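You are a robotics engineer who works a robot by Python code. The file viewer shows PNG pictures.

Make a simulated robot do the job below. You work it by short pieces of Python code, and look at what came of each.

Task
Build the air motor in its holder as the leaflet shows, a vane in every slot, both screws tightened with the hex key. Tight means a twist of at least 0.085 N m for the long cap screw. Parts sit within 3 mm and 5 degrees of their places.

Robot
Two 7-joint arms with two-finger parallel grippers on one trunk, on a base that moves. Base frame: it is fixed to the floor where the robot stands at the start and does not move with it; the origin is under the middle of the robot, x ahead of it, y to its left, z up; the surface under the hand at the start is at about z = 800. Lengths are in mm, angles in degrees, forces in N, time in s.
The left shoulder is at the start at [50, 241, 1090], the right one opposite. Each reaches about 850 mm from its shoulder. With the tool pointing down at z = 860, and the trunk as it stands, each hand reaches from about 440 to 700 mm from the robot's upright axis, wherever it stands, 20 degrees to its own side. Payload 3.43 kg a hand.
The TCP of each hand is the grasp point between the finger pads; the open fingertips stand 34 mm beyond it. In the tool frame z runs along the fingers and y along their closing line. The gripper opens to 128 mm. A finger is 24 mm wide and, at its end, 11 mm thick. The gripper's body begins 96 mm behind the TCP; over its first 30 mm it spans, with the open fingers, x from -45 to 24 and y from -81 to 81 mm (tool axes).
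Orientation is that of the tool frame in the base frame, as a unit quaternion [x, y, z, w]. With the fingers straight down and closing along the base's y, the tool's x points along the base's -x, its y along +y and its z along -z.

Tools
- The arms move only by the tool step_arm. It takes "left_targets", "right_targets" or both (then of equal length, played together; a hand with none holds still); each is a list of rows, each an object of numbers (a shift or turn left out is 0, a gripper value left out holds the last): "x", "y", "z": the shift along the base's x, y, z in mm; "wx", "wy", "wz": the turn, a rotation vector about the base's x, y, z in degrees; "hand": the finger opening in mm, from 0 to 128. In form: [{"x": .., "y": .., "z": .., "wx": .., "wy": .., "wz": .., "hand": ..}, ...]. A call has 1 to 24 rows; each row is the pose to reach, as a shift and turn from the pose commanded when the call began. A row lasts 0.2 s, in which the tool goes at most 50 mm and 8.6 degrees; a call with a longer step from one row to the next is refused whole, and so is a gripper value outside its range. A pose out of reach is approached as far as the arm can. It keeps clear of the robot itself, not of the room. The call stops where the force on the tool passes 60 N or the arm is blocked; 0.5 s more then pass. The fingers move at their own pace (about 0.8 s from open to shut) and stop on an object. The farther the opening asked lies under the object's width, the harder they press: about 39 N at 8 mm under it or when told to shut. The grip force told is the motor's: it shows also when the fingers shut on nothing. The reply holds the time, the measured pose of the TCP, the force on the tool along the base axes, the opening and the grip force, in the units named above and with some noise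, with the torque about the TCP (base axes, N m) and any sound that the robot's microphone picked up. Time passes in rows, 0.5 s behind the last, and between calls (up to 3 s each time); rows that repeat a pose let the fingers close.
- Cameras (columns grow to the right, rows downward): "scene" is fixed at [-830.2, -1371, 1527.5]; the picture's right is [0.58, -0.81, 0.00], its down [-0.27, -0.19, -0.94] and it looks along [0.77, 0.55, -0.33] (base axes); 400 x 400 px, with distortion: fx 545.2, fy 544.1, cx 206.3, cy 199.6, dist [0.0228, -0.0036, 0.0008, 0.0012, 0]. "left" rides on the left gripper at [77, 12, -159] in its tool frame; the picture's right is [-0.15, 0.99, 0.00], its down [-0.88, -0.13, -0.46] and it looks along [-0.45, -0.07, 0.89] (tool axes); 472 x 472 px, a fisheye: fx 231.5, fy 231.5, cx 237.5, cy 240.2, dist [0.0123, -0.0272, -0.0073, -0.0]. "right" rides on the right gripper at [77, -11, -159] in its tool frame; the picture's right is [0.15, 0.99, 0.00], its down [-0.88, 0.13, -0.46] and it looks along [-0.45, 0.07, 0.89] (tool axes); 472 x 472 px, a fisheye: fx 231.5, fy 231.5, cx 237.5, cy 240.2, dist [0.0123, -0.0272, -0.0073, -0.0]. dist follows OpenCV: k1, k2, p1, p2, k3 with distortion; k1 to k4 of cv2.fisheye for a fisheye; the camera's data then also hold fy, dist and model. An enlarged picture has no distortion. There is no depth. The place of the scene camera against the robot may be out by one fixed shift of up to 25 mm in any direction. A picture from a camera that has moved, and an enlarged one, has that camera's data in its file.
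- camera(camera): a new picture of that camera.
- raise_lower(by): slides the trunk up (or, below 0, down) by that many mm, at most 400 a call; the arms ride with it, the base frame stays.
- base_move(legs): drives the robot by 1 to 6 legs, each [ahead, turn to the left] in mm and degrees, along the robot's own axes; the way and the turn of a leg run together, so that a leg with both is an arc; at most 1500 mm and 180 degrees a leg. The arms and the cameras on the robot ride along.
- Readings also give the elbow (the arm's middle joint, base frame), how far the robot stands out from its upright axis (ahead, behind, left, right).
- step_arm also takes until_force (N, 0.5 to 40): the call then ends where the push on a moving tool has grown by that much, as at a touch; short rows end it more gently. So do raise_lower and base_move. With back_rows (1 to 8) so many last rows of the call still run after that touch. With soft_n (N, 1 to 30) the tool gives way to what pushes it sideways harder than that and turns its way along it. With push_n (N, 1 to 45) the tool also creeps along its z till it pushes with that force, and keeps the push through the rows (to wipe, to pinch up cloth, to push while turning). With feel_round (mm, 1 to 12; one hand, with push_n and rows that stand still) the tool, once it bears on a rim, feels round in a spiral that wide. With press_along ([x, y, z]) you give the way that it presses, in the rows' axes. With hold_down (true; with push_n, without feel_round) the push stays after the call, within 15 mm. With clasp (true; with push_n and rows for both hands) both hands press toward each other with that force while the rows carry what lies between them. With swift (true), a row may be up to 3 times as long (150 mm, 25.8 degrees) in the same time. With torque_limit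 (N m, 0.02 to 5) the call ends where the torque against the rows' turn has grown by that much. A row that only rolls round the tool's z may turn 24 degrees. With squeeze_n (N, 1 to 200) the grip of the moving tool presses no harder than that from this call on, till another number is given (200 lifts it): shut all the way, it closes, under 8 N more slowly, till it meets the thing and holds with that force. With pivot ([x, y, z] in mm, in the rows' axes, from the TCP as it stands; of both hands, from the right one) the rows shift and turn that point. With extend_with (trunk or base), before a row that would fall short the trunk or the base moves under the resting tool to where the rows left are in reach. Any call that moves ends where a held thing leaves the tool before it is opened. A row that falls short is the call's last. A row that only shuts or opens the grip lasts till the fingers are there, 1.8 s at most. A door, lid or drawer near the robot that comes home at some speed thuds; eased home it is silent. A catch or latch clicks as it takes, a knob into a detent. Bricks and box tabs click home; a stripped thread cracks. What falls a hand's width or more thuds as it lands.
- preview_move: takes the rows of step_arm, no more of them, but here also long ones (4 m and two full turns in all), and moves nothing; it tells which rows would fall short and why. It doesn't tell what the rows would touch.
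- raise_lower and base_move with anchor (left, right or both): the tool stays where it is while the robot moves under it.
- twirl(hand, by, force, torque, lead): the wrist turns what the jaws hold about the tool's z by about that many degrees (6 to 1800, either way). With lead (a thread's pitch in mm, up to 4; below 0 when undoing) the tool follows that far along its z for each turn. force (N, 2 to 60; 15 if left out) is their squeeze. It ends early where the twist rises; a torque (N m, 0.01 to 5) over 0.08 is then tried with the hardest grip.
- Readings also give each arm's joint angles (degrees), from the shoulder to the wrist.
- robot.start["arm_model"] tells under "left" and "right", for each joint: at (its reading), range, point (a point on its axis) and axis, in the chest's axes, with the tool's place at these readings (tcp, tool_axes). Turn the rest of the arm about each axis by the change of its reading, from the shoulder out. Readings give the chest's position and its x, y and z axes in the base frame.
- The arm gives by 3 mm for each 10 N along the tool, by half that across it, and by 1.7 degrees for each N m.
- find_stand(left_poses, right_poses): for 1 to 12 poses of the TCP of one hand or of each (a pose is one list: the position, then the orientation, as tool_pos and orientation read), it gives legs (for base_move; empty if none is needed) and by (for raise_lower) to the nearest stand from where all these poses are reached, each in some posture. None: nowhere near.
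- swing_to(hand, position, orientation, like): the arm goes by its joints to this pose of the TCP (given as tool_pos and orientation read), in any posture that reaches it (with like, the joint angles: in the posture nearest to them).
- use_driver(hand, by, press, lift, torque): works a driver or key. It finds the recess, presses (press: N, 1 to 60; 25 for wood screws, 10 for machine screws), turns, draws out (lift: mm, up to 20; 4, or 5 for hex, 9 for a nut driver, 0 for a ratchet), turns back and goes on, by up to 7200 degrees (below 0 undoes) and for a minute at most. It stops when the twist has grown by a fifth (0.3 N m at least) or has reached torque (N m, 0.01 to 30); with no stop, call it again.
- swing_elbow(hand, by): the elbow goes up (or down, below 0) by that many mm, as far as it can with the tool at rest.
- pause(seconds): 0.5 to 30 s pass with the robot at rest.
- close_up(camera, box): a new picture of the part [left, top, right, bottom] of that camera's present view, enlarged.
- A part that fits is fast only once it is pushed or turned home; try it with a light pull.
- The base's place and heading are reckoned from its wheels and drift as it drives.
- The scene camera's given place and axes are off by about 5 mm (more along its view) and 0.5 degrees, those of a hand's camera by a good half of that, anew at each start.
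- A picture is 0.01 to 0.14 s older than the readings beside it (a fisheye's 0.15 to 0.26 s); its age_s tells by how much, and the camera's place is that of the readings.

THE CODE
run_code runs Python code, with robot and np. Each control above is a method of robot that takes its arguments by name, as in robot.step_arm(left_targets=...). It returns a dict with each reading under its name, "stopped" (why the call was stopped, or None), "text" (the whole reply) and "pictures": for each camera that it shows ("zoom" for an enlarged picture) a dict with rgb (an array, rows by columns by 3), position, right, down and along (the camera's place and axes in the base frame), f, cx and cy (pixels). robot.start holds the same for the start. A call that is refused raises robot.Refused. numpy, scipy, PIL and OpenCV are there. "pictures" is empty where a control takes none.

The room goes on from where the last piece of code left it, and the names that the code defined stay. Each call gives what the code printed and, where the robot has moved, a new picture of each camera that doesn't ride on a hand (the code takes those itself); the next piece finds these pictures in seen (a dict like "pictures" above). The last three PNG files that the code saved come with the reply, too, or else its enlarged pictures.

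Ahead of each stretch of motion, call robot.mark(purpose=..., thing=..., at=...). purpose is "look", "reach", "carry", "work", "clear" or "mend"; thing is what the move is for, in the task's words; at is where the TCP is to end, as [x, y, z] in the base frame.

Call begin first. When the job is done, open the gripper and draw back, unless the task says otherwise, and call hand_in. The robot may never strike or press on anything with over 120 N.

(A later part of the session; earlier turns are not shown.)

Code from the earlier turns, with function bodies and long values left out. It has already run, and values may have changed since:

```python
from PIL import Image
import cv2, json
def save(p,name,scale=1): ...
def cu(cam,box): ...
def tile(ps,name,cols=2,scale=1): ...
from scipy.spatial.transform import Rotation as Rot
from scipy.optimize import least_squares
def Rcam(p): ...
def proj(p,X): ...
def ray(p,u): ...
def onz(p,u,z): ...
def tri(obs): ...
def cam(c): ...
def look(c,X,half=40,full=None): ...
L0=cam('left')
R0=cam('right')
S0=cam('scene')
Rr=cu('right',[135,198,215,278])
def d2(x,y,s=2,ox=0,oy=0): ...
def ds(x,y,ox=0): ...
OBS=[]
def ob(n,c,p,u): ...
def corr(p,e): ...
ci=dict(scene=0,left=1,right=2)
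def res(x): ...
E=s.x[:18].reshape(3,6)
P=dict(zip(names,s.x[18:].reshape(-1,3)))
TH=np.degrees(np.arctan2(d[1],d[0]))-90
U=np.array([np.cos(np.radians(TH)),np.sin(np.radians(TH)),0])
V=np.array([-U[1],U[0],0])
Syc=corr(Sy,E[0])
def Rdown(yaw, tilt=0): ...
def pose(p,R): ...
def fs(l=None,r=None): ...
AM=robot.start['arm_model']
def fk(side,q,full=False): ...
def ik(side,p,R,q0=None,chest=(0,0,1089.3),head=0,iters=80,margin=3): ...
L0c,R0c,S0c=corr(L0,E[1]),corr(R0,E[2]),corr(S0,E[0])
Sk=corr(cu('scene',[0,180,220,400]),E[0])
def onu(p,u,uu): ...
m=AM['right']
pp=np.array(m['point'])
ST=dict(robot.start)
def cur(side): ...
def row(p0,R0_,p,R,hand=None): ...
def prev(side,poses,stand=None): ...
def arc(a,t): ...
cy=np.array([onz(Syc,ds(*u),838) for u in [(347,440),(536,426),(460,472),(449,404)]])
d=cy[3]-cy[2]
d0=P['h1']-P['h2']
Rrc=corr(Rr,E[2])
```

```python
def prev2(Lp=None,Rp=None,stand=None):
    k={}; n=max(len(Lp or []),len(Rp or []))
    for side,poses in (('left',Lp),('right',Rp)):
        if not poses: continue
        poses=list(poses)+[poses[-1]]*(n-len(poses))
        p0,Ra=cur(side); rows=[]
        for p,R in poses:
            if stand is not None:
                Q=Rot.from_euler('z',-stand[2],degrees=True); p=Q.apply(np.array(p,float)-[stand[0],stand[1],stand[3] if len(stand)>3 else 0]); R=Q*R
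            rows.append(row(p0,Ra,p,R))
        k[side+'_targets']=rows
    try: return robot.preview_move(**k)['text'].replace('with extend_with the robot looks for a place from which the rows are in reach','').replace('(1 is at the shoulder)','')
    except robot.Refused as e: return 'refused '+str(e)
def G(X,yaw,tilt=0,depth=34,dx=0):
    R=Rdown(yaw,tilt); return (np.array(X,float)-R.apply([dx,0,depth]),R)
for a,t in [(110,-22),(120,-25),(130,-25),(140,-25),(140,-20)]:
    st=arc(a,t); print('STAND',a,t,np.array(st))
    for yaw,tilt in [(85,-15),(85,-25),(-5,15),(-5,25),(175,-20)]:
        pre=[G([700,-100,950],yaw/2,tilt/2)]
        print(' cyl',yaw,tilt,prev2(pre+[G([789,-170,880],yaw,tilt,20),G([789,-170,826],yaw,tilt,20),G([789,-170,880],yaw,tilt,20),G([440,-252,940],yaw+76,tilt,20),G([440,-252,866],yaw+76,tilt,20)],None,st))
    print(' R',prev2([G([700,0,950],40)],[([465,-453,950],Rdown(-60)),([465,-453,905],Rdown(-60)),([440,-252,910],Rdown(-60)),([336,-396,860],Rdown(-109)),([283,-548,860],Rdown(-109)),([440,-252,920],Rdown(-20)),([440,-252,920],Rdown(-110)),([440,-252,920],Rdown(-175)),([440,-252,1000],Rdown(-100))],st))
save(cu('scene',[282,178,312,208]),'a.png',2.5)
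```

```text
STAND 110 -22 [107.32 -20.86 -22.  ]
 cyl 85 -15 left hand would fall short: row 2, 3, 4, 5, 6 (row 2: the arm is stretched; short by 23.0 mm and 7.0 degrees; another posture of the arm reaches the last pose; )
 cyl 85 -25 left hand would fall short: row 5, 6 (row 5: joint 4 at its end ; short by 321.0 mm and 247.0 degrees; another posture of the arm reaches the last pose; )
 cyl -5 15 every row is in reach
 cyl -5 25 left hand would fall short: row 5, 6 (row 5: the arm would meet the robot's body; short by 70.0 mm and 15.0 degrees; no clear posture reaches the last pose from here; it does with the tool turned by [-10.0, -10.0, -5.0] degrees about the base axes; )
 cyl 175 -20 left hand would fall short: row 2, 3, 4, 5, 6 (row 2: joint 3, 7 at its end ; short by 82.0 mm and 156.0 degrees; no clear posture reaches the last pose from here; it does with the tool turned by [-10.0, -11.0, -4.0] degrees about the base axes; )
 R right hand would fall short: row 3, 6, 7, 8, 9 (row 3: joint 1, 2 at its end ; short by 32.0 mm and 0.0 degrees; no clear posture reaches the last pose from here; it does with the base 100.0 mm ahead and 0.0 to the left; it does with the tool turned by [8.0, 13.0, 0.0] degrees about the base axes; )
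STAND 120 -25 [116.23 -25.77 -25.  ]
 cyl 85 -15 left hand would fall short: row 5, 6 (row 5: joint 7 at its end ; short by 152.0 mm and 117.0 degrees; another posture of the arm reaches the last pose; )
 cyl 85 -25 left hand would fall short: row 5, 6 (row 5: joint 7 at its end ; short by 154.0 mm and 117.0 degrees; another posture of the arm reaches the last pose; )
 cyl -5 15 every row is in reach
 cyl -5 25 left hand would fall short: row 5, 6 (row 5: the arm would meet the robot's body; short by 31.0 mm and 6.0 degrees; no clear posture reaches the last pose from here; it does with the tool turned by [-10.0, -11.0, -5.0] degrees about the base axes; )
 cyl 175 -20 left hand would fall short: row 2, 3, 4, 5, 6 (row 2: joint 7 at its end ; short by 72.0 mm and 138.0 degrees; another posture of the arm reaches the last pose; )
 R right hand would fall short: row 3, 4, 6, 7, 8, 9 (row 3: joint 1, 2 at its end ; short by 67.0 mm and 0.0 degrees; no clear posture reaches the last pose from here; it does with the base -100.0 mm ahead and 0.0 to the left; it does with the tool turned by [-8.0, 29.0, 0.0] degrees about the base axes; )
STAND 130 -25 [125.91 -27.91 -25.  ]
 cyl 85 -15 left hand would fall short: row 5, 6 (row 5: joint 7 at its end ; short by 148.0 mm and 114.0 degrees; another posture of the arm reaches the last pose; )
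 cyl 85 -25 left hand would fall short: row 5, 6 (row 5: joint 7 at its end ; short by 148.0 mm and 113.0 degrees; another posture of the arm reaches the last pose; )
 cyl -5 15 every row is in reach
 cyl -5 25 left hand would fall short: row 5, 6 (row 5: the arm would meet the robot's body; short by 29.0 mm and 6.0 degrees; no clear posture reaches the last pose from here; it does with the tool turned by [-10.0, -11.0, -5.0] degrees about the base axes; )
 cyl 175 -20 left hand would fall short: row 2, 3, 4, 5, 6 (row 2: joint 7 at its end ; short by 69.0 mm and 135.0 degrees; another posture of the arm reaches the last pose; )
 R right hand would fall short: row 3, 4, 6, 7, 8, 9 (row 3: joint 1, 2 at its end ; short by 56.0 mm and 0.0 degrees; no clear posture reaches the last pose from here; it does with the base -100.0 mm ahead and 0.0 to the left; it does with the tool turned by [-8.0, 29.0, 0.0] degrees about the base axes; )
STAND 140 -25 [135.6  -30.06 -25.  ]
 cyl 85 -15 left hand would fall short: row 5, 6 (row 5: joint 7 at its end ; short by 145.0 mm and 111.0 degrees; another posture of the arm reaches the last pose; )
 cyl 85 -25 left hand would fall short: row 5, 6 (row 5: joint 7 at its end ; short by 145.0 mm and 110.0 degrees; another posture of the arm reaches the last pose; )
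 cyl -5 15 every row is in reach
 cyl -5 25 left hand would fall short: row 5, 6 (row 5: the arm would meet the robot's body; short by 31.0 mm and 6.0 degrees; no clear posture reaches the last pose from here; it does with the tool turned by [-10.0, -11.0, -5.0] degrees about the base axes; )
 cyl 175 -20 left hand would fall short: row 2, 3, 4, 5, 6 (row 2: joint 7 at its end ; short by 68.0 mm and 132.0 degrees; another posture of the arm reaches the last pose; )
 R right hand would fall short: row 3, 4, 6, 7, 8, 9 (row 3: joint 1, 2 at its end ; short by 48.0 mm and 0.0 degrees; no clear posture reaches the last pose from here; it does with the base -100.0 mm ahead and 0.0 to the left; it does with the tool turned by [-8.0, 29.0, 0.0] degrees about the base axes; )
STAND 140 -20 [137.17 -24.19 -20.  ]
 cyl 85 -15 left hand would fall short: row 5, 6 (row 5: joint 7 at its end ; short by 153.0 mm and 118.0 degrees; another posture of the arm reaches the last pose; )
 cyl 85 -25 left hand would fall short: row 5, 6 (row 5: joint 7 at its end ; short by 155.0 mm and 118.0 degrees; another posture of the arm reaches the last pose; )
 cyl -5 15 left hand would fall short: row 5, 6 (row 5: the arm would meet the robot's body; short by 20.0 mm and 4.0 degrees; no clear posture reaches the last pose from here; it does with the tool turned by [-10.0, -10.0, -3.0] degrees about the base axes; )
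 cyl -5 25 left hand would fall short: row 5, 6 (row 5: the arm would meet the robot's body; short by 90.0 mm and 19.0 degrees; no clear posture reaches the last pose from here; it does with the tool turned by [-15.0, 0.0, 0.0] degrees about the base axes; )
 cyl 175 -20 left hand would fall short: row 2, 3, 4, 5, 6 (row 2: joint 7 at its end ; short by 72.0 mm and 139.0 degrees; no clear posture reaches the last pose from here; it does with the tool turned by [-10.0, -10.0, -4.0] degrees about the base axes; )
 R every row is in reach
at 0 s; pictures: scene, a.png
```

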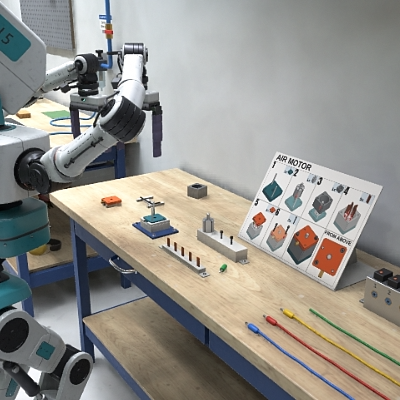

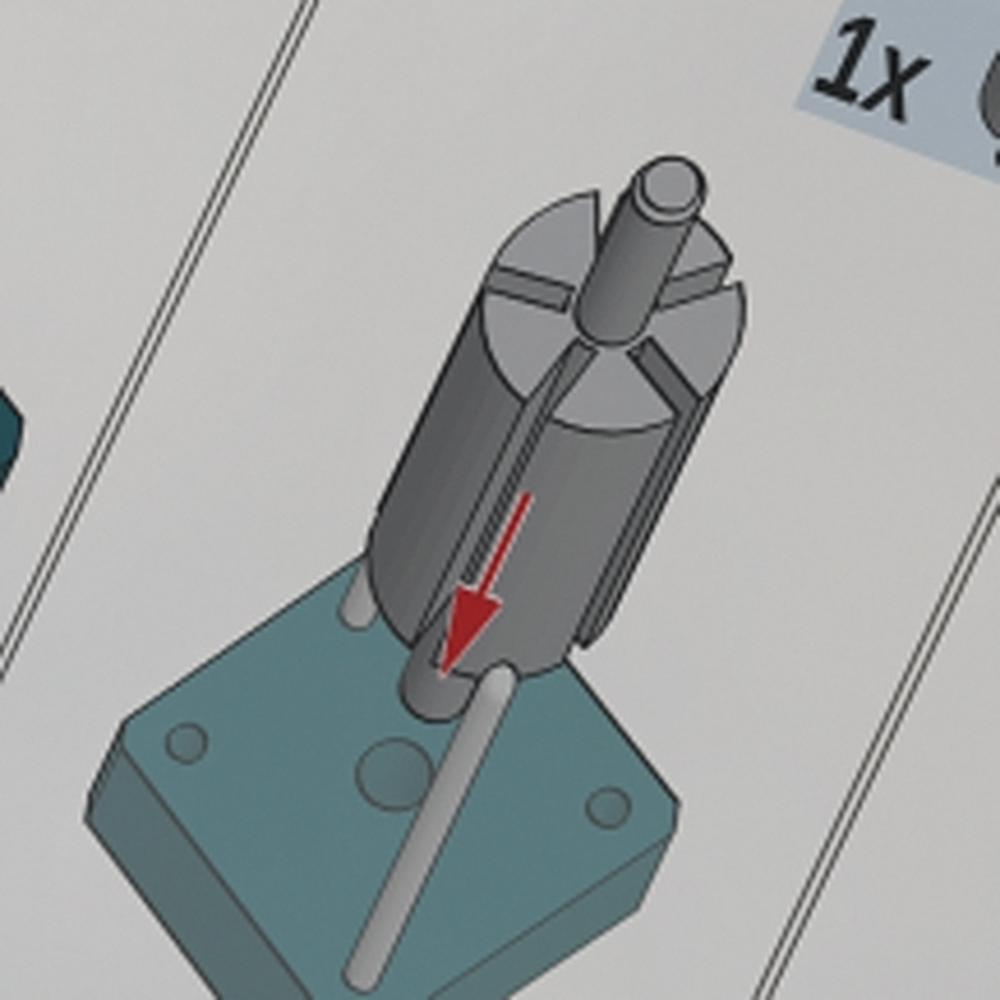

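```python
def unwrap(rows):
    w0=np.zeros(3)
    for r in rows:
        w=np.array([r['wx'],r['wy'],r['wz']]); n=np.linalg.norm(w)
        if n>1:
            w2=w*(n-360)/n
            if np.linalg.norm(w2-w0)<np.linalg.norm(w-w0): w=w2
        r['wx'],r['wy'],r['wz']=map(float,w); w0=w
    return rows
def prev2(Lp=None,Rp=None,stand=None):
    k={}; n=max(len(Lp or []),len(Rp or []))
    for side,poses in (('left',Lp),('right',Rp)):
        if not poses: continue
        poses=list(poses)+[poses[-1]]*(n-len(poses))
        p0,Ra=cur(side); rows=[]
        for ps in poses:
            p,R=ps[:2]
            if stand is not None:
                Q=Rot.from_euler('z',-stand[2],degrees=True); p=Q.apply(np.array(p,float)-[stand[0],stand[1],stand[3] if len(stand)>3 else 0]); R=Q*R
            rows.append(row(p0,Ra,p,R))
        k[side+'_targets']=unwrap(rows)
    try: return robot.preview_move(**k)['text'].replace('with extend_with the robot looks for a place from which the rows are in reach','').replace('(1 is at the shoulder)','')
    except robot.Refused as e: return 'refused '+str(e)
for a,t in [(125,-22),(135,-22),(140,-20),(140,-25)]:
    st=arc(a,t); print('STAND',a,t,np.array(st))
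    for yaw,tilt in [(85,-10),(85,-20),(-5,10)]:
        pre=[G([700,-100,950],yaw/2,tilt/2)]
        print(' cyl',yaw,tilt,prev2(pre+[G([789,-170,880],yaw,tilt,20),G([789,-170,826],yaw,tilt,20),G([789,-170,880],yaw,tilt,20),G([440,-252,940],yaw+76,tilt,20),G([440,-252,866],yaw+76,tilt,20)],None,st))
        print('   ',ik('left',*G([789,-170,826],yaw,tilt,20),q0=[90,20,-90,50,-90,90,0],chest=(st[0],st[1],1089),head=st[2]))
    for yaw in (TH,TH+180):
        print(' cover',yaw,prev2([G([524,34,900],yaw),G([524,34,809],yaw),G([524,34,910],yaw),G([440,-252,910],yaw),G([440,-252,879],yaw)],None,st))
    q=[80,50,-80,100,-80,90,-100]
    for n,ps in [('rotor',G([465,-453,876],-60)),('hold',G([440,-252,883],-60)),('v1',G([336,-396,828],-109)),('v5',G([283,-548,828],-109)),('s2',G([425,-566,848],-109)),('key',G([428,-225,960],-109))]:
        q,e=ik('right',*ps,q0=q,chest=(st[0],st[1],1089),head=st[2]); print('   ',n,q,round(e,1))
```

```text
STAND 125 -22 [121.95 -23.7  -22.  ]
 cyl 85 -10 left hand would fall short: row 2, 3, 4 (row 2: joint 4 at its end ; short by 10.0 mm and 3.0 degrees; another posture of the arm reaches the last pose; )
    (array([ 88.71,  -5.04, -85.04,   5.76, -86.34,  83.93, -62.67]), np.float64(3.2277082295424213))
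 cyl 85 -20 every row is in reach
    (array([ 85.51,  10.48, -80.8 ,  30.07, -83.12,  78.66, -55.36]), np.float64(0.11420469200891241))
 cyl -5 10 every row is in reach
    (array([  89.88,    2.16,  -93.38,   31.96,  -94.55,   81.27, -132.54]), np.float64(0.06113756709679211))
 cover -19.381276023194104 every row is in reach
 cover 160.61872397680588 left hand would fall short: row 1, 2, 3, 4, 5 (row 1: joint 6, 7 at its end ; short by 162.0 mm and 93.0 degrees; another posture of the arm reaches the last pose; )
    rotor [ 90.68  51.   -80.66  97.18 -88.32  99.73 -95.64] 0.0
    hold [ 92.33  31.02 -80.39 113.59 -83.79  99.08 -58.77] 0.3
    v1 [ 85.45  68.34 -82.94 131.11 -89.4   93.23 -30.31] 0.0
    v5 [ 84.5   89.54 -82.71 117.98 -89.2   91.6  -64.56] 0.0
    s2 [ 87.48  62.71 -81.35  90.03 -91.16  96.4  -65.84] 0.0
    key [101.21  26.14 -75.25 110.78 -73.13 104.42  -4.9 ] 0.0
STAND 135 -22 [131.71 -25.6  -22.  ]
 cyl 85 -10 every row is in reach
    (array([ 88.1 ,   2.57, -85.4 ,  21.91, -86.81,  83.98, -54.15]), np.float64(0.21552531608189837))
 cyl 85 -20 every row is in reach
    (array([ 85.01,  14.01, -81.19,  37.81, -83.52,  77.98, -51.15]), np.float64(0.018196375861665743))
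 cyl -5 10 every row is in reach
    (array([  90.15,    5.17,  -93.64,   38.93,  -94.89,   81.53, -128.56]), np.float64(0.018669903186467367))
 cover -19.381276023194104 every row is in reach
 cover 160.61872397680588 left hand would fall short: row 1, 2, 3, 4, 5 (row 1: joint 6, 7 at its end ; short by 160.0 mm and 93.0 degrees; another posture of the arm reaches the last pose; )
    rotor [ 90.6   52.57 -80.52  99.74 -87.95  99.76 -94.62] 0.3
    hold [ 92.45  31.72 -80.31 115.76 -83.29  98.95 -57.26] 0.0
    v1 [ 85.53  69.84 -83.02 133.14 -89.22  93.08 -29.77] 0.0
    v5 [ 84.59  91.47 -82.89 119.62 -89.04  91.4  -64.83] 0.1
    s2 [ 87.4   64.52 -81.34  92.44 -90.86  96.35 -65.21] 0.0
    key [101.58  26.74 -75.12 112.86 -72.19 104.04  -3.31] 0.0
STAND 140 -20 [137.17 -24.19 -20.  ]
 cyl 85 -10 every row is in reach
    (array([ 88.5 ,  -5.18, -85.15,  11.  , -86.59,  84.28, -59.3 ]), np.float64(0.24255960704320817))
 cyl 85 -20 every row is in reach
    (array([ 85.23,   9.99, -81.14,  34.59, -83.56,  78.15, -52.36]), np.float64(0.03734169151135274))
 cyl -5 10 every row is in reach
    (array([  90.01,    1.  ,  -93.53,   35.27,  -94.76,   81.47, -130.06]), np.float64(0.03396143944973124))
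 cover -19.381276023194104 every row is in reach
 cover 160.61872397680588 left hand would fall short: row 1, 2, 3, 4, 5 (row 1: joint 6, 7 at its end ; short by 154.0 mm and 94.0 degrees; another posture of the arm reaches the last pose; )
    rotor [ 90.41  56.91 -80.15 102.86 -87.49  99.88 -93.82] 0.0
    hold [ 92.48  35.1  -80.06 118.9  -82.66  98.94 -55.45] 0.0
    v1 [ 85.43  74.42 -82.91 135.72 -88.94  92.74 -29.76] 0.0
    v5 [ 84.52  96.29 -83.1  121.36 -88.73  90.92 -65.89] 0.1
    s2 [ 87.01  69.1  -80.99  95.27 -90.5   96.28 -64.95] 0.0
    key [101.73  29.83 -74.7  115.84 -71.13 104.09  -1.25] 0.0
STAND 140 -25 [135.6  -30.06 -25.  ]
 cyl 85 -10 every row is in reach
    (array([ 87.55,  14.28, -85.78,  39.06, -87.17,  83.4 , -45.69]), np.float64(0.05383190705068004))
 cyl 85 -20 every row is in reach
    (array([ 84.34,  22.86, -81.59,  48.92, -83.79,  77.04, -45.87]), np.float64(0.04380590909151727))
 cyl -5 10 every row is in reach
    (array([  90.6 ,   13.7 ,  -94.03,   50.01,  -95.45,   81.87, -122.97]), np.float64(0.08029480517497249))
 cover -19.381276023194104 every row is in reach
 cover 160.61872397680588 left hand would fall short: row 1, 2, 3, 4, 5 (row 1: joint 6, 7 at its end ; short by 165.0 mm and 89.0 degrees; another posture of the arm reaches the last pose; )
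    rotor [ 90.78  47.98 -80.8   97.91 -88.13  99.61 -94.88] 0.2
    hold [ 92.53  27.56 -80.51 113.79 -83.59  98.82 -58.1 ] 0.2
    v1 [ 85.75  65.01 -83.24 131.66 -89.42  93.35 -29.44] 0.0
    v5 [ 84.81  86.68 -82.85 118.8  -89.32  91.86 -63.89] 0.0
    s2 [ 87.82  59.9  -81.79  90.94 -91.    96.34 -65.1 ] 0.0
    key [101.76  22.86 -75.39 110.9  -72.59 103.6   -4.46] 0.0
at 0 s; pictures: scene
```

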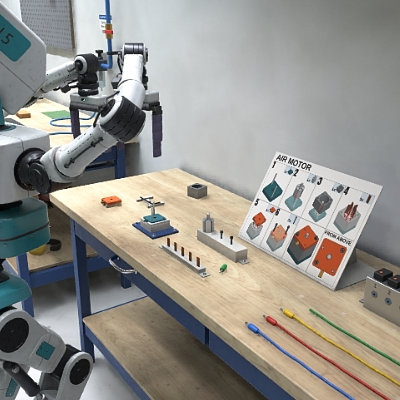

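```python
print('cabinet corner',onz(L0c,d2(668,165),0))
def upd(r):
    ST.update({k:v for k,v in r.items() if k!='pictures'}); return r
st=arc(140,-25); Q=Rot.from_euler('z',-25,degrees=True)
at=Q.apply(cur('right')[0])+[st[0],st[1],0]
def mark(purpose,thing,at): robot.mark(purpose=purpose,thing=thing,at=[round(float(a),1) for a in at])
mark('reach','rotor',at)
r=upd(robot.base_move(legs=[[140,-25]])); print(r['text'])
L1=cam('left');R1=cam('right'); tile([L1,R1],'a.png',2,2)
```

```text
cabinet corner [ 49.52 519.02   0.  ]
time_s: 5.7
left_tool_pos: [440.0, -201.1, 1096.6]
left_orientation: [0.176, 0.984, 0.0, 0.0]
left_ft_force: [-0.5, 0.1, 0.5]
left_ft_torque: [0.02, 0.02, -0.01]
left_grip_width: 128.3
left_grasp_force: 0.0
left_joint angles: [114.1, -0.1, -73.0, 78.3, -68.4, 110.1, -94.0]
left_elbow: [500.0, 73.0, 1223.2]
right_tool_pos: [265.6, -435.1, 1144.7]
right_orientation: [0.175, 0.985, 0.0, 0.0]
right_ft_force: [-0.6, -0.3, 0.2]
right_ft_torque: [0.03, 0.02, 0.03]
right_grip_width: 127.9
right_grasp_force: 0.1
right_joint angles: [1.3, 121.9, 38.6, 109.2, -43.8, 110.1, -141.1]
right_elbow: [-1.6, -509.1, 1264.0]
trunk travel left (down, up): [-261.0, 140.0]
robot x, y, heading: [112.9, -21.5, -20.3]
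stands out: [414.0, 280.0, 296.0, 572.0]
chest position: [112.4, -21.9, 1089.5]
chest axes: [[0.9384, -0.3454, 0.0], [0.3454, 0.9384, 0.0], [0.0, 0.0, 1.0]]
stops so far: 1
stopped in leg 1: the robot was blocked (the scanner: something stands in the base's way); the commanded pose is now the measured one
at 6 s; pictures: scene, a.png
```

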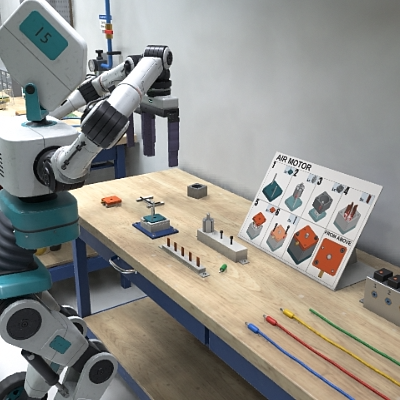

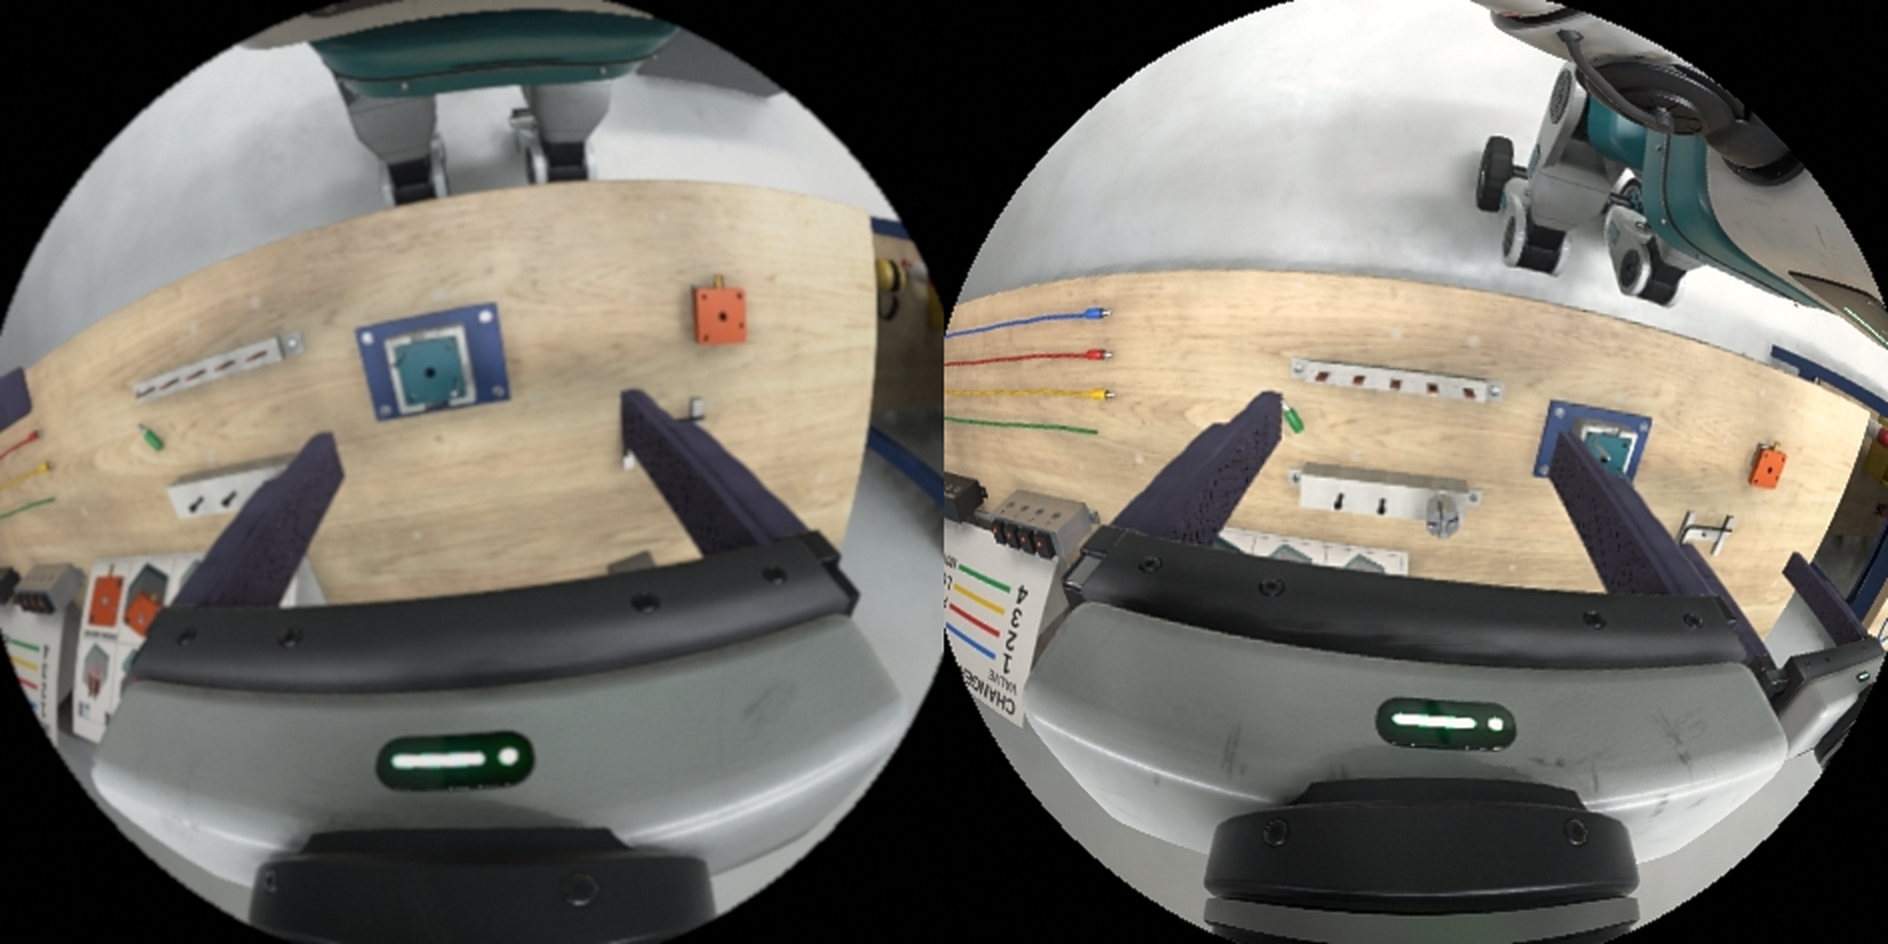

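```python
CH=(112.6,-21.7,1089.4); HD=-20.25
for yaw,tilt in [(85,-20),(85,-25),(85,-30),(-5,10),(-5,15),(-5,20)]:
    pre=[G([700,-100,950],yaw/2,tilt/2)]
    print(' cyl',yaw,tilt,prev2(pre+[G([789,-170,870],yaw,tilt,20),G([789,-170,826],yaw,tilt,20),G([789,-170,870],yaw,tilt,20),G([440,-252,935],yaw+76,tilt,20),G([440,-252,866],yaw+76,tilt,20)],None))
    print('   ',ik('left',*G([789,-170,826],yaw,tilt,20),q0=[90,20,-90,50,-90,90,0],chest=CH,head=HD))
L1h=look('left',P['c'],42,L1); L1c=look('left',P['cc'],40,L1); L1v=look('left',P['v3'],45,L1)
R1v=look('right',P['v3'],55,R1); R1r=look('right',P['s1'],50,R1); R1k=look('right',(P['cc']+P['keytip'])/2,40,R1)
tile([L1h,L1c],'a.png',2,2); tile([R1v,R1r],'b.png',2,2); tile([L1v,R1k],'c.png',2,2)
print(proj(corr(L1h,E[1]),[P[k] for k in ['c','h1','h2','pinA','pinB']])*2)
```

```text
cyl 85 -20 left hand would fall short: row 2, 3, 4 (row 2: the arm is stretched; short by 11.0 mm and 3.0 degrees; another posture of the arm reaches the last pose; )
    (array([ 86.96,  -0.89, -80.01,  10.03, -82.29,  79.53, -65.74]), np.float64(3.4766386486302276))
 cyl 85 -25 every row is in reach
    (array([ 85.33,   3.91, -77.61,  16.31, -80.28,  77.77, -65.39]), np.float64(0.14139395259108745))
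 cyl 85 -30 every row is in reach
    (array([ 82.95,   9.9 , -75.5 ,  25.28, -78.27,  74.96, -63.89]), np.float64(0.10865526796344972))
 cyl -5 10 left hand would fall short: row 2, 3, 4 (row 2: the arm is stretched; short by 3.0 mm and 0.0 degrees; another posture of the arm reaches the last pose; )
    (array([  89.06,  -11.2 ,  -92.45,    7.51,  -93.54,   80.15, -145.5 ]), np.float64(1.6531496597025155))
 cyl -5 15 left hand would fall short: row 5, 6 (row 5: the arm would meet the robot's body; short by 20.0 mm and 4.0 degrees; another posture of the arm reaches the last pose; )
    (array([  89.98,    0.66,  -95.32,   33.92,  -97.04,   77.17, -130.  ]), np.float64(0.04219235712484851))
 cyl -5 20 left hand would fall short: row 5, 6 (row 5: the arm would meet the robot's body; short by 60.0 mm and 12.0 degrees; no clear posture reaches the last pose from here; it does with the tool turned by [-13.0, -6.0, -4.0] degrees about the base axes; )
    (array([  90.93,    5.31,  -98.23,   45.94, -100.73,   73.86, -121.26]), np.float64(0.05127728613288386))
[[487.73 508.84]
 [582.75 367.87]
 [397.58 641.89]
 [296.23 471.13]
 [609.12 622.03]]
at 6 s; pictures: scene, a.png, b.png, c.png
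```

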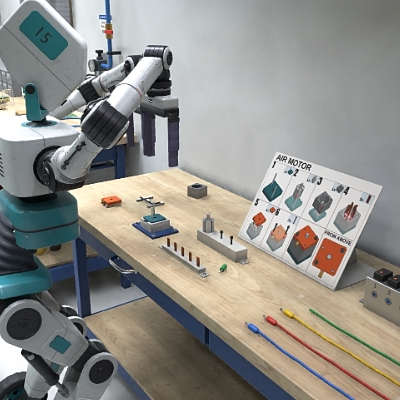

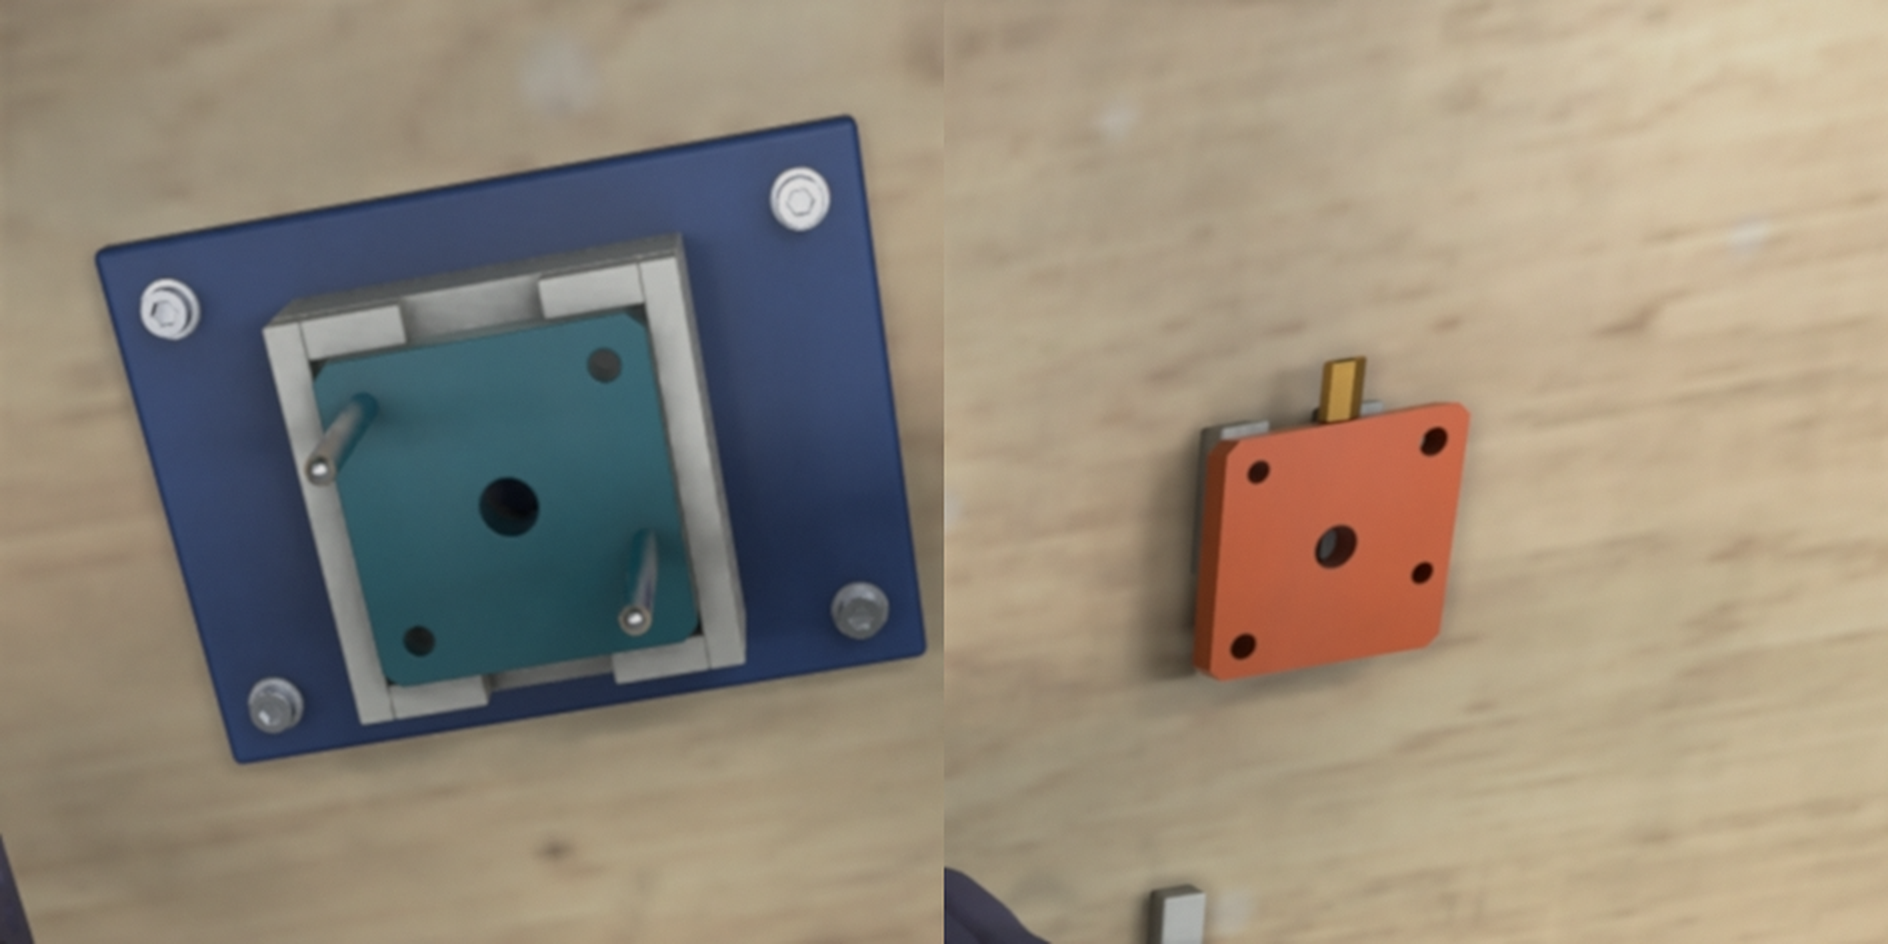

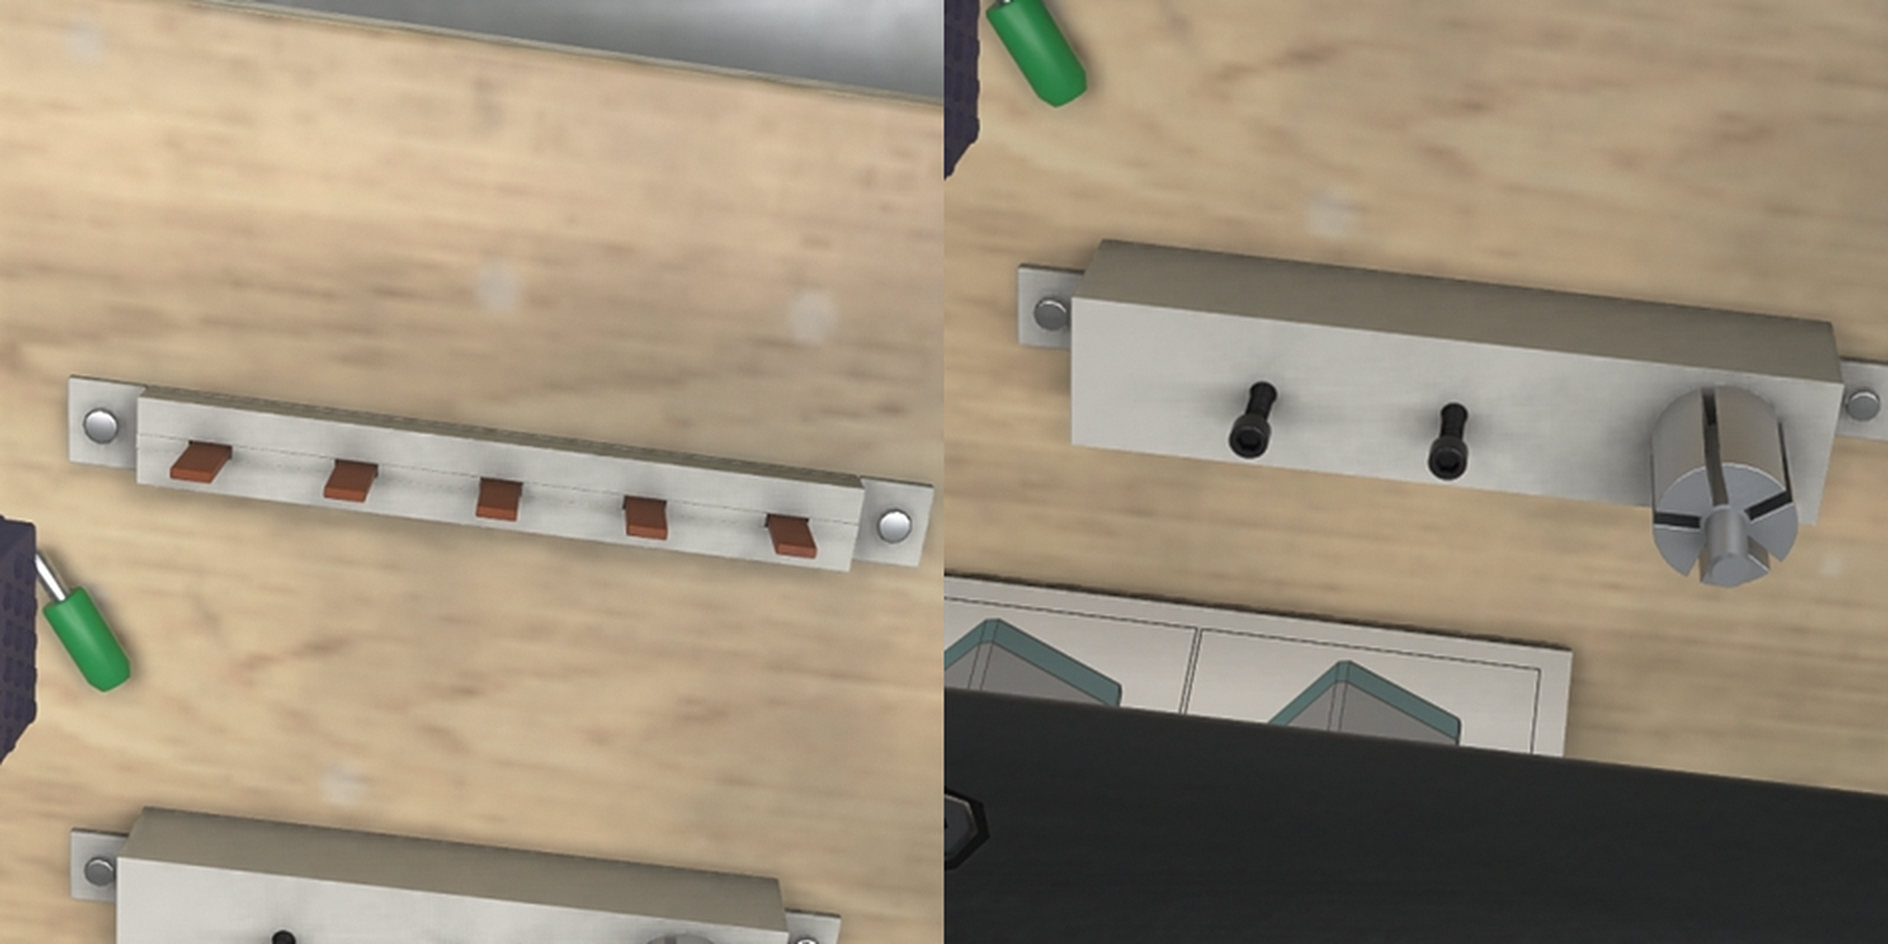

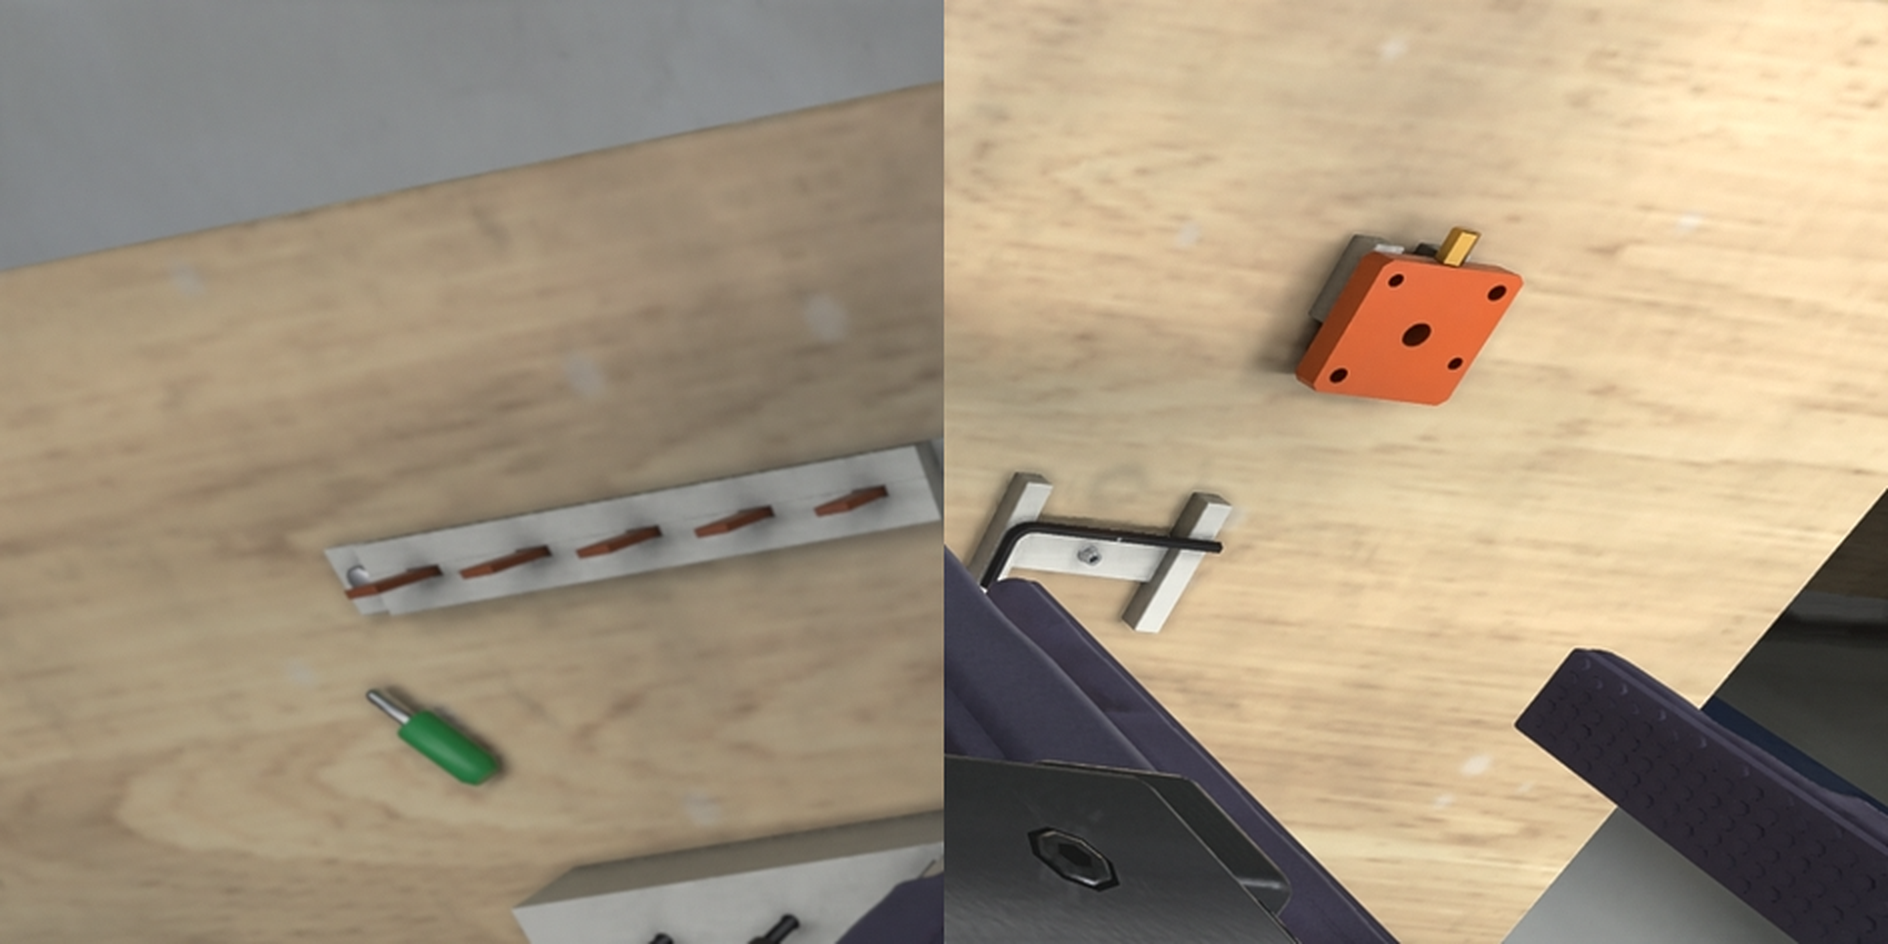

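```python
print(L0['position'],L1['position'],L1h['position'],L1c['position'],R0['position'],R1['position'],R1v['position'])
print(L0['along'].tolist(),L1['along'].tolist(),R0['along'].tolist(),R1['along'].tolist())
rr=robot.camera(camera='left'); print(rr.keys(), rr['text'])
N0=len(OBS)
for n,u in dict(c=(509,507),h1=(604,365),h2=(419,640),pinA=(319,470),pinB=(633,619),b1=(165,313),b2=(800,202),b3=(270,709),b4=(859,614)).items(): ob(n,'left',L1h,d2(*u))
for n,u in dict(cc=(1336,546),cA=(1258,472),c1=(1434,441),c2=(1243,646),cB=(1422,573)).items(): ob(n,'left',L1c,d2(*u,ox=944))
for n,u in dict(cc=(1416,335),cA=(1396,280),c1=(1497,293),c2=(1338,375),cB=(1455,363),keytip=(1221,547)).items(): ob(n,'right',R1k,d2(*u,ox=944))
for n,u in dict(v5=(191,475),v4=(344,494),v3=(497,513),v2=(647,532),v1=(796,551)).items(): ob(n,'right',R1v,d2(*u))
for n,u in dict(rc3=(1073,298),rc4=(1072,443),rc1=(1842,384),rc2=(1815,524),rr=(1863,406),s2=(1248,440),s1=(1447,461),rt=(1725,565)).items(): ob(n,'right',R1r,d2(*u,ox=944))
def world(p,b):
    q=dict(p); Rz=Rot.from_euler('z',b[2],degrees=True).as_matrix()
    q['position']=Rz@p['position']+[b[0],b[1],0]
    for k in ('right','down','along'): q[k]=Rz@p[k]
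    return q
FLAT=[['b1','b2','b3','b4'],['c','h1','h2'],['rc1','rc2','rc3','rc4'],['cc','cA','cB','c1','c2'],['v1','v2','v3','v4','v5'],['s1','s2'],['keytip','keyshort'],['pinA','pinB']]
EXTRA=[]
def BA(verbose=True):
    global E,P,B0,VW,TH,U,V
    names=sorted({o[0] for o in OBS}); ni={n:i for i,n in enumerate(names)}
    X0=np.array([P[n] if n in P else tri([(corr(o[2],E[ci[o[1]]]),o[3]) for o in OBS if o[0]==n])[0] for n in names])
    groups={}
    for i,(n,c,p,u) in enumerate(OBS): groups.setdefault((c,tuple(p['position']),p['f'],p['cx'],p['cy']),[c,p,i<N0,[],[]]); g=groups[(c,tuple(p['position']),p['f'],p['cx'],p['cy'])]; g[3].append(ni[n]); g[4].append(u)
    views=sorted({(k[0],k[1]) for k in groups if k[0]!='scene'}); nv=len(views)
    def res(x,det=False):
        E_=x[:18].reshape(3,6); b=x[18:21]; W=x[21:21+6*nv].reshape(-1,6); X=x[21+6*nv:].reshape(-1,3); r=[]
        for k,(c,p,old,idx,us) in groups.items():
            e=E_[ci[c]]+(0 if c=='scene' else W[views.index(k[:2])]); q=corr(p,e)
            if old or c=='scene': q=world(q,b)
            d=np.atleast_2d(proj(q,X[idx]))-np.array(us); r.append(d.ravel()/0.6)
            if det and abs(d).max()>2: print('  big',c,[(names[i],dd) for i,dd in zip(idx,d) if abs(dd).max()>2])
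        r+=[E_[0]/[15,15,15,.5,.5,.5],E_[1]/[2,2,2,.25,.25,.25],E_[2]/[2,2,2,.25,.25,.25],b/[10,10,2],(W/VS).ravel()]
        for g in FLAT:
            z=X[[ni[k] for k in g if k in ni],2]; r.append((z-z.mean())/0.15)
        for f in EXTRA: r.append(np.atleast_1d(f(E_,dict(zip(names,X)))))
        return np.concatenate(r)
    s=least_squares(res,np.r_[E.ravel(),np.zeros(3+6*nv),X0.ravel()],loss='soft_l1',f_scale=2)
    res(s.x,True)
    E=s.x[:18].reshape(3,6); B0=s.x[18:21]; VW=dict(zip(views,s.x[21:21+6*nv].reshape(-1,6))); P.update(dict(zip(names,s.x[21+6*nv:].reshape(-1,3))))
    sd=np.sqrt(np.diag(np.linalg.pinv(s.jac.T@s.jac)))
    d=(P['b2']-P['b1'])+(P['b4']-P['b3'])+(P['rc1']-P['rc3']); TH=np.degrees(np.arctan2(d[1],d[0]))-90
    U=np.array([np.cos(np.radians(TH)),np.sin(np.radians(TH)),0]); V=np.array([-U[1],U[0],0])
    if verbose: print(E,'\nsd',sd[6:18],'\nB0',B0,'rms',np.sqrt(np.mean(s.fun**2)),'TH',TH)
VS=np.array([.3,.3,.3,.04,.04,.04])
BA()
def C(p,c):
    q=corr(p,E[ci[c]]); return world(q,B0) if c=='scene' else q
def show(ns):
    for n in ns: print(n,P[n],'rel',np.array([(P[n]-P['c'])@U,(P[n]-P['c'])@V]))
show(sorted(P)); print(VW)
```

```text
[ 292.7  -45.6 1254.6] [ 372.5 -164.8 1253.9] [ 372.5 -164.8 1253.9] [ 372.5 -164.8 1253.9] [ 207.7 -346.6 1304.3] [ 189.8 -418.8 1304.7] [ 189.8 -418.8 1304.7]
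[0.4517, -0.0655, -0.8898] [0.4005, -0.2185, -0.8899] [0.4511, 0.0639, -0.8902] [0.4445, -0.0937, -0.8908]
dict_keys(['stopped', 'text', 'taken', 'pictures']) taken
[[ 0.86 17.06  6.94 -0.33  0.03 -0.22]
 [-0.13 -1.19  2.34 -0.1   0.07  0.  ]
 [ 0.1   1.34 -2.78 -0.14  0.05  0.08]] 
sd [1.8  1.63 1.87 0.12 0.1  0.14 1.69 1.65 1.89 0.14 0.1  0.15] 
B0 [0.58 0.49 0.35] rms 0.5089699411001744 TH -19.072761313276672
b1 [ 387.76 -291.69  810.4 ] rel [-38.22 -58.1 ]
b2 [ 425.87 -181.59  810.41] rel [-38.18  58.41]
b3 [ 459.57 -316.75  810.41] rel [ 37.84 -58.31]
b4 [ 497.59 -206.7   810.44] rel [37.81 58.12]
c [ 442.86 -249.28  838.65] rel [0. 0.]
c1 [511.93  64.47 818.93] rel [-37.25 319.09]
c2 [537.9   10.65 818.92] rel [  4.88 276.71]
cA [498.03  24.46 818.92] rel [-37.31 276.73]
cB [541.83  55.71 818.89] rel [ -6.13 320.58]
cc [524.84  37.58 818.91] rel [-16.26 297.9 ]
h1 [ 429.78 -222.45  838.65] rel [-21.14  21.08]
h2 [ 455.79 -276.02  838.66] rel [ 20.96 -21.05]
keyshort [ 626.41 -115.08  810.02] rel [129.62 186.81]
keytip [624.6  -16.19 810.08] rel [ 95.59 279.67]
pinA [ 415.85 -262.25  886.57] rel [-21.29 -21.09]
pinB [ 459.44 -231.41  886.61] rel [ 9.83 22.3 ]
rc1 [ 458.15 -414.33  831.89] rel [  68.38 -151.  ]
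rc2 [ 499.48 -428.4   831.92] rel [ 112.04 -150.79]
rc3 [ 392.88 -603.16  831.85] rel [  68.4  -350.79]
rc4 [ 433.74 -617.4   831.93] rel [ 111.66 -350.9 ]
rr [ 482.45 -409.55  803.18] rel [  89.79 -138.55]
rt [ 468.56 -449.96  891.95] rel [  89.87 -181.27]
s1 [ 445.68 -515.7   857.15] rel [  89.72 -250.88]
s2 [ 429.16 -563.08  857.17] rel [  89.59 -301.05]
v1 [ 339.56 -393.93  839.11] rel [ -50.37 -170.47]
v2 [ 326.42 -431.81  839.04] rel [ -50.41 -210.57]
v3 [ 313.25 -469.79  839.05] rel [ -50.44 -250.77]
v4 [ 300.1 -507.7  839.1] rel [ -50.48 -290.89]
v5 [ 286.92 -545.64  839.12] rel [ -50.54 -331.05]
{('left', (np.float64(292.7), np.float64(-45.6), np.float64(1254.6))): array([-0.14, -0.14, -0.03,  0.02,  0.  ,  0.  ]), ('left', (np.float64(372.5), np.float64(-164.8), np.float64(1253.9))): array([ 0.14,  0.11,  0.08, -0.03,  0.  , -0.  ]), ('right', (np.float64(189.8), np.float64(-418.8), np.float64(1304.7))): array([-0.09, -0.1 , -0.18,  0.03, -0.01, -0.02]), ('right', (np.float64(207.7), np.float64(-346.6), np.float64(1304.3))): array([ 0.09,  0.13,  0.13, -0.03,  0.01,  0.02])}
at 6 s; pictures: none, as the robot has not moved
```

```python
def toolpts(side,pts,pose_=None):
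    p,R=pose_ or cur(side); return p+R.apply(np.array(pts,float))
def draw(p,X,scale=2,col=(255,0,0),img=None,line=False,r=4):
    im=img if img is not None else np.array(Image.fromarray(p['rgb']).resize((int(p['rgb'].shape[1]*scale),)*2,Image.LANCZOS))
    u=(np.atleast_2d(proj(p,X))+.5)*scale-.5
    if line: cv2.polylines(im,[np.round(u*16).astype(np.int32)],False,col,1,cv2.LINE_AA,4)
    else:
        for a in u:
            if abs(a).max()<1e4: cv2.circle(im,tuple(int(round(b*16)) for b in a),r*16,col,1,cv2.LINE_AA,4)
    return im
def bright(im,g=0.55): return (255*(im/255.)**g).astype(np.uint8)
FT={}
for side,full,nm in (('left',L1,'a.png'),('right',R1,'b.png')):
    ims=[]
    for sy in (-1,1):
        X=toolpts(side,[[12,64*sy,34],[-12,64*sy,34],[12,64*sy,0],[-12,64*sy,0]])
        z=look(side,X[:2].mean(0)+[0,0,12],40,full); FT[side,sy]=z
        ims.append(bright(draw(C(z,side),X)))
    tile(ims,nm,2,1)
```

```text
at 6 s; pictures: a.png, b.png
```

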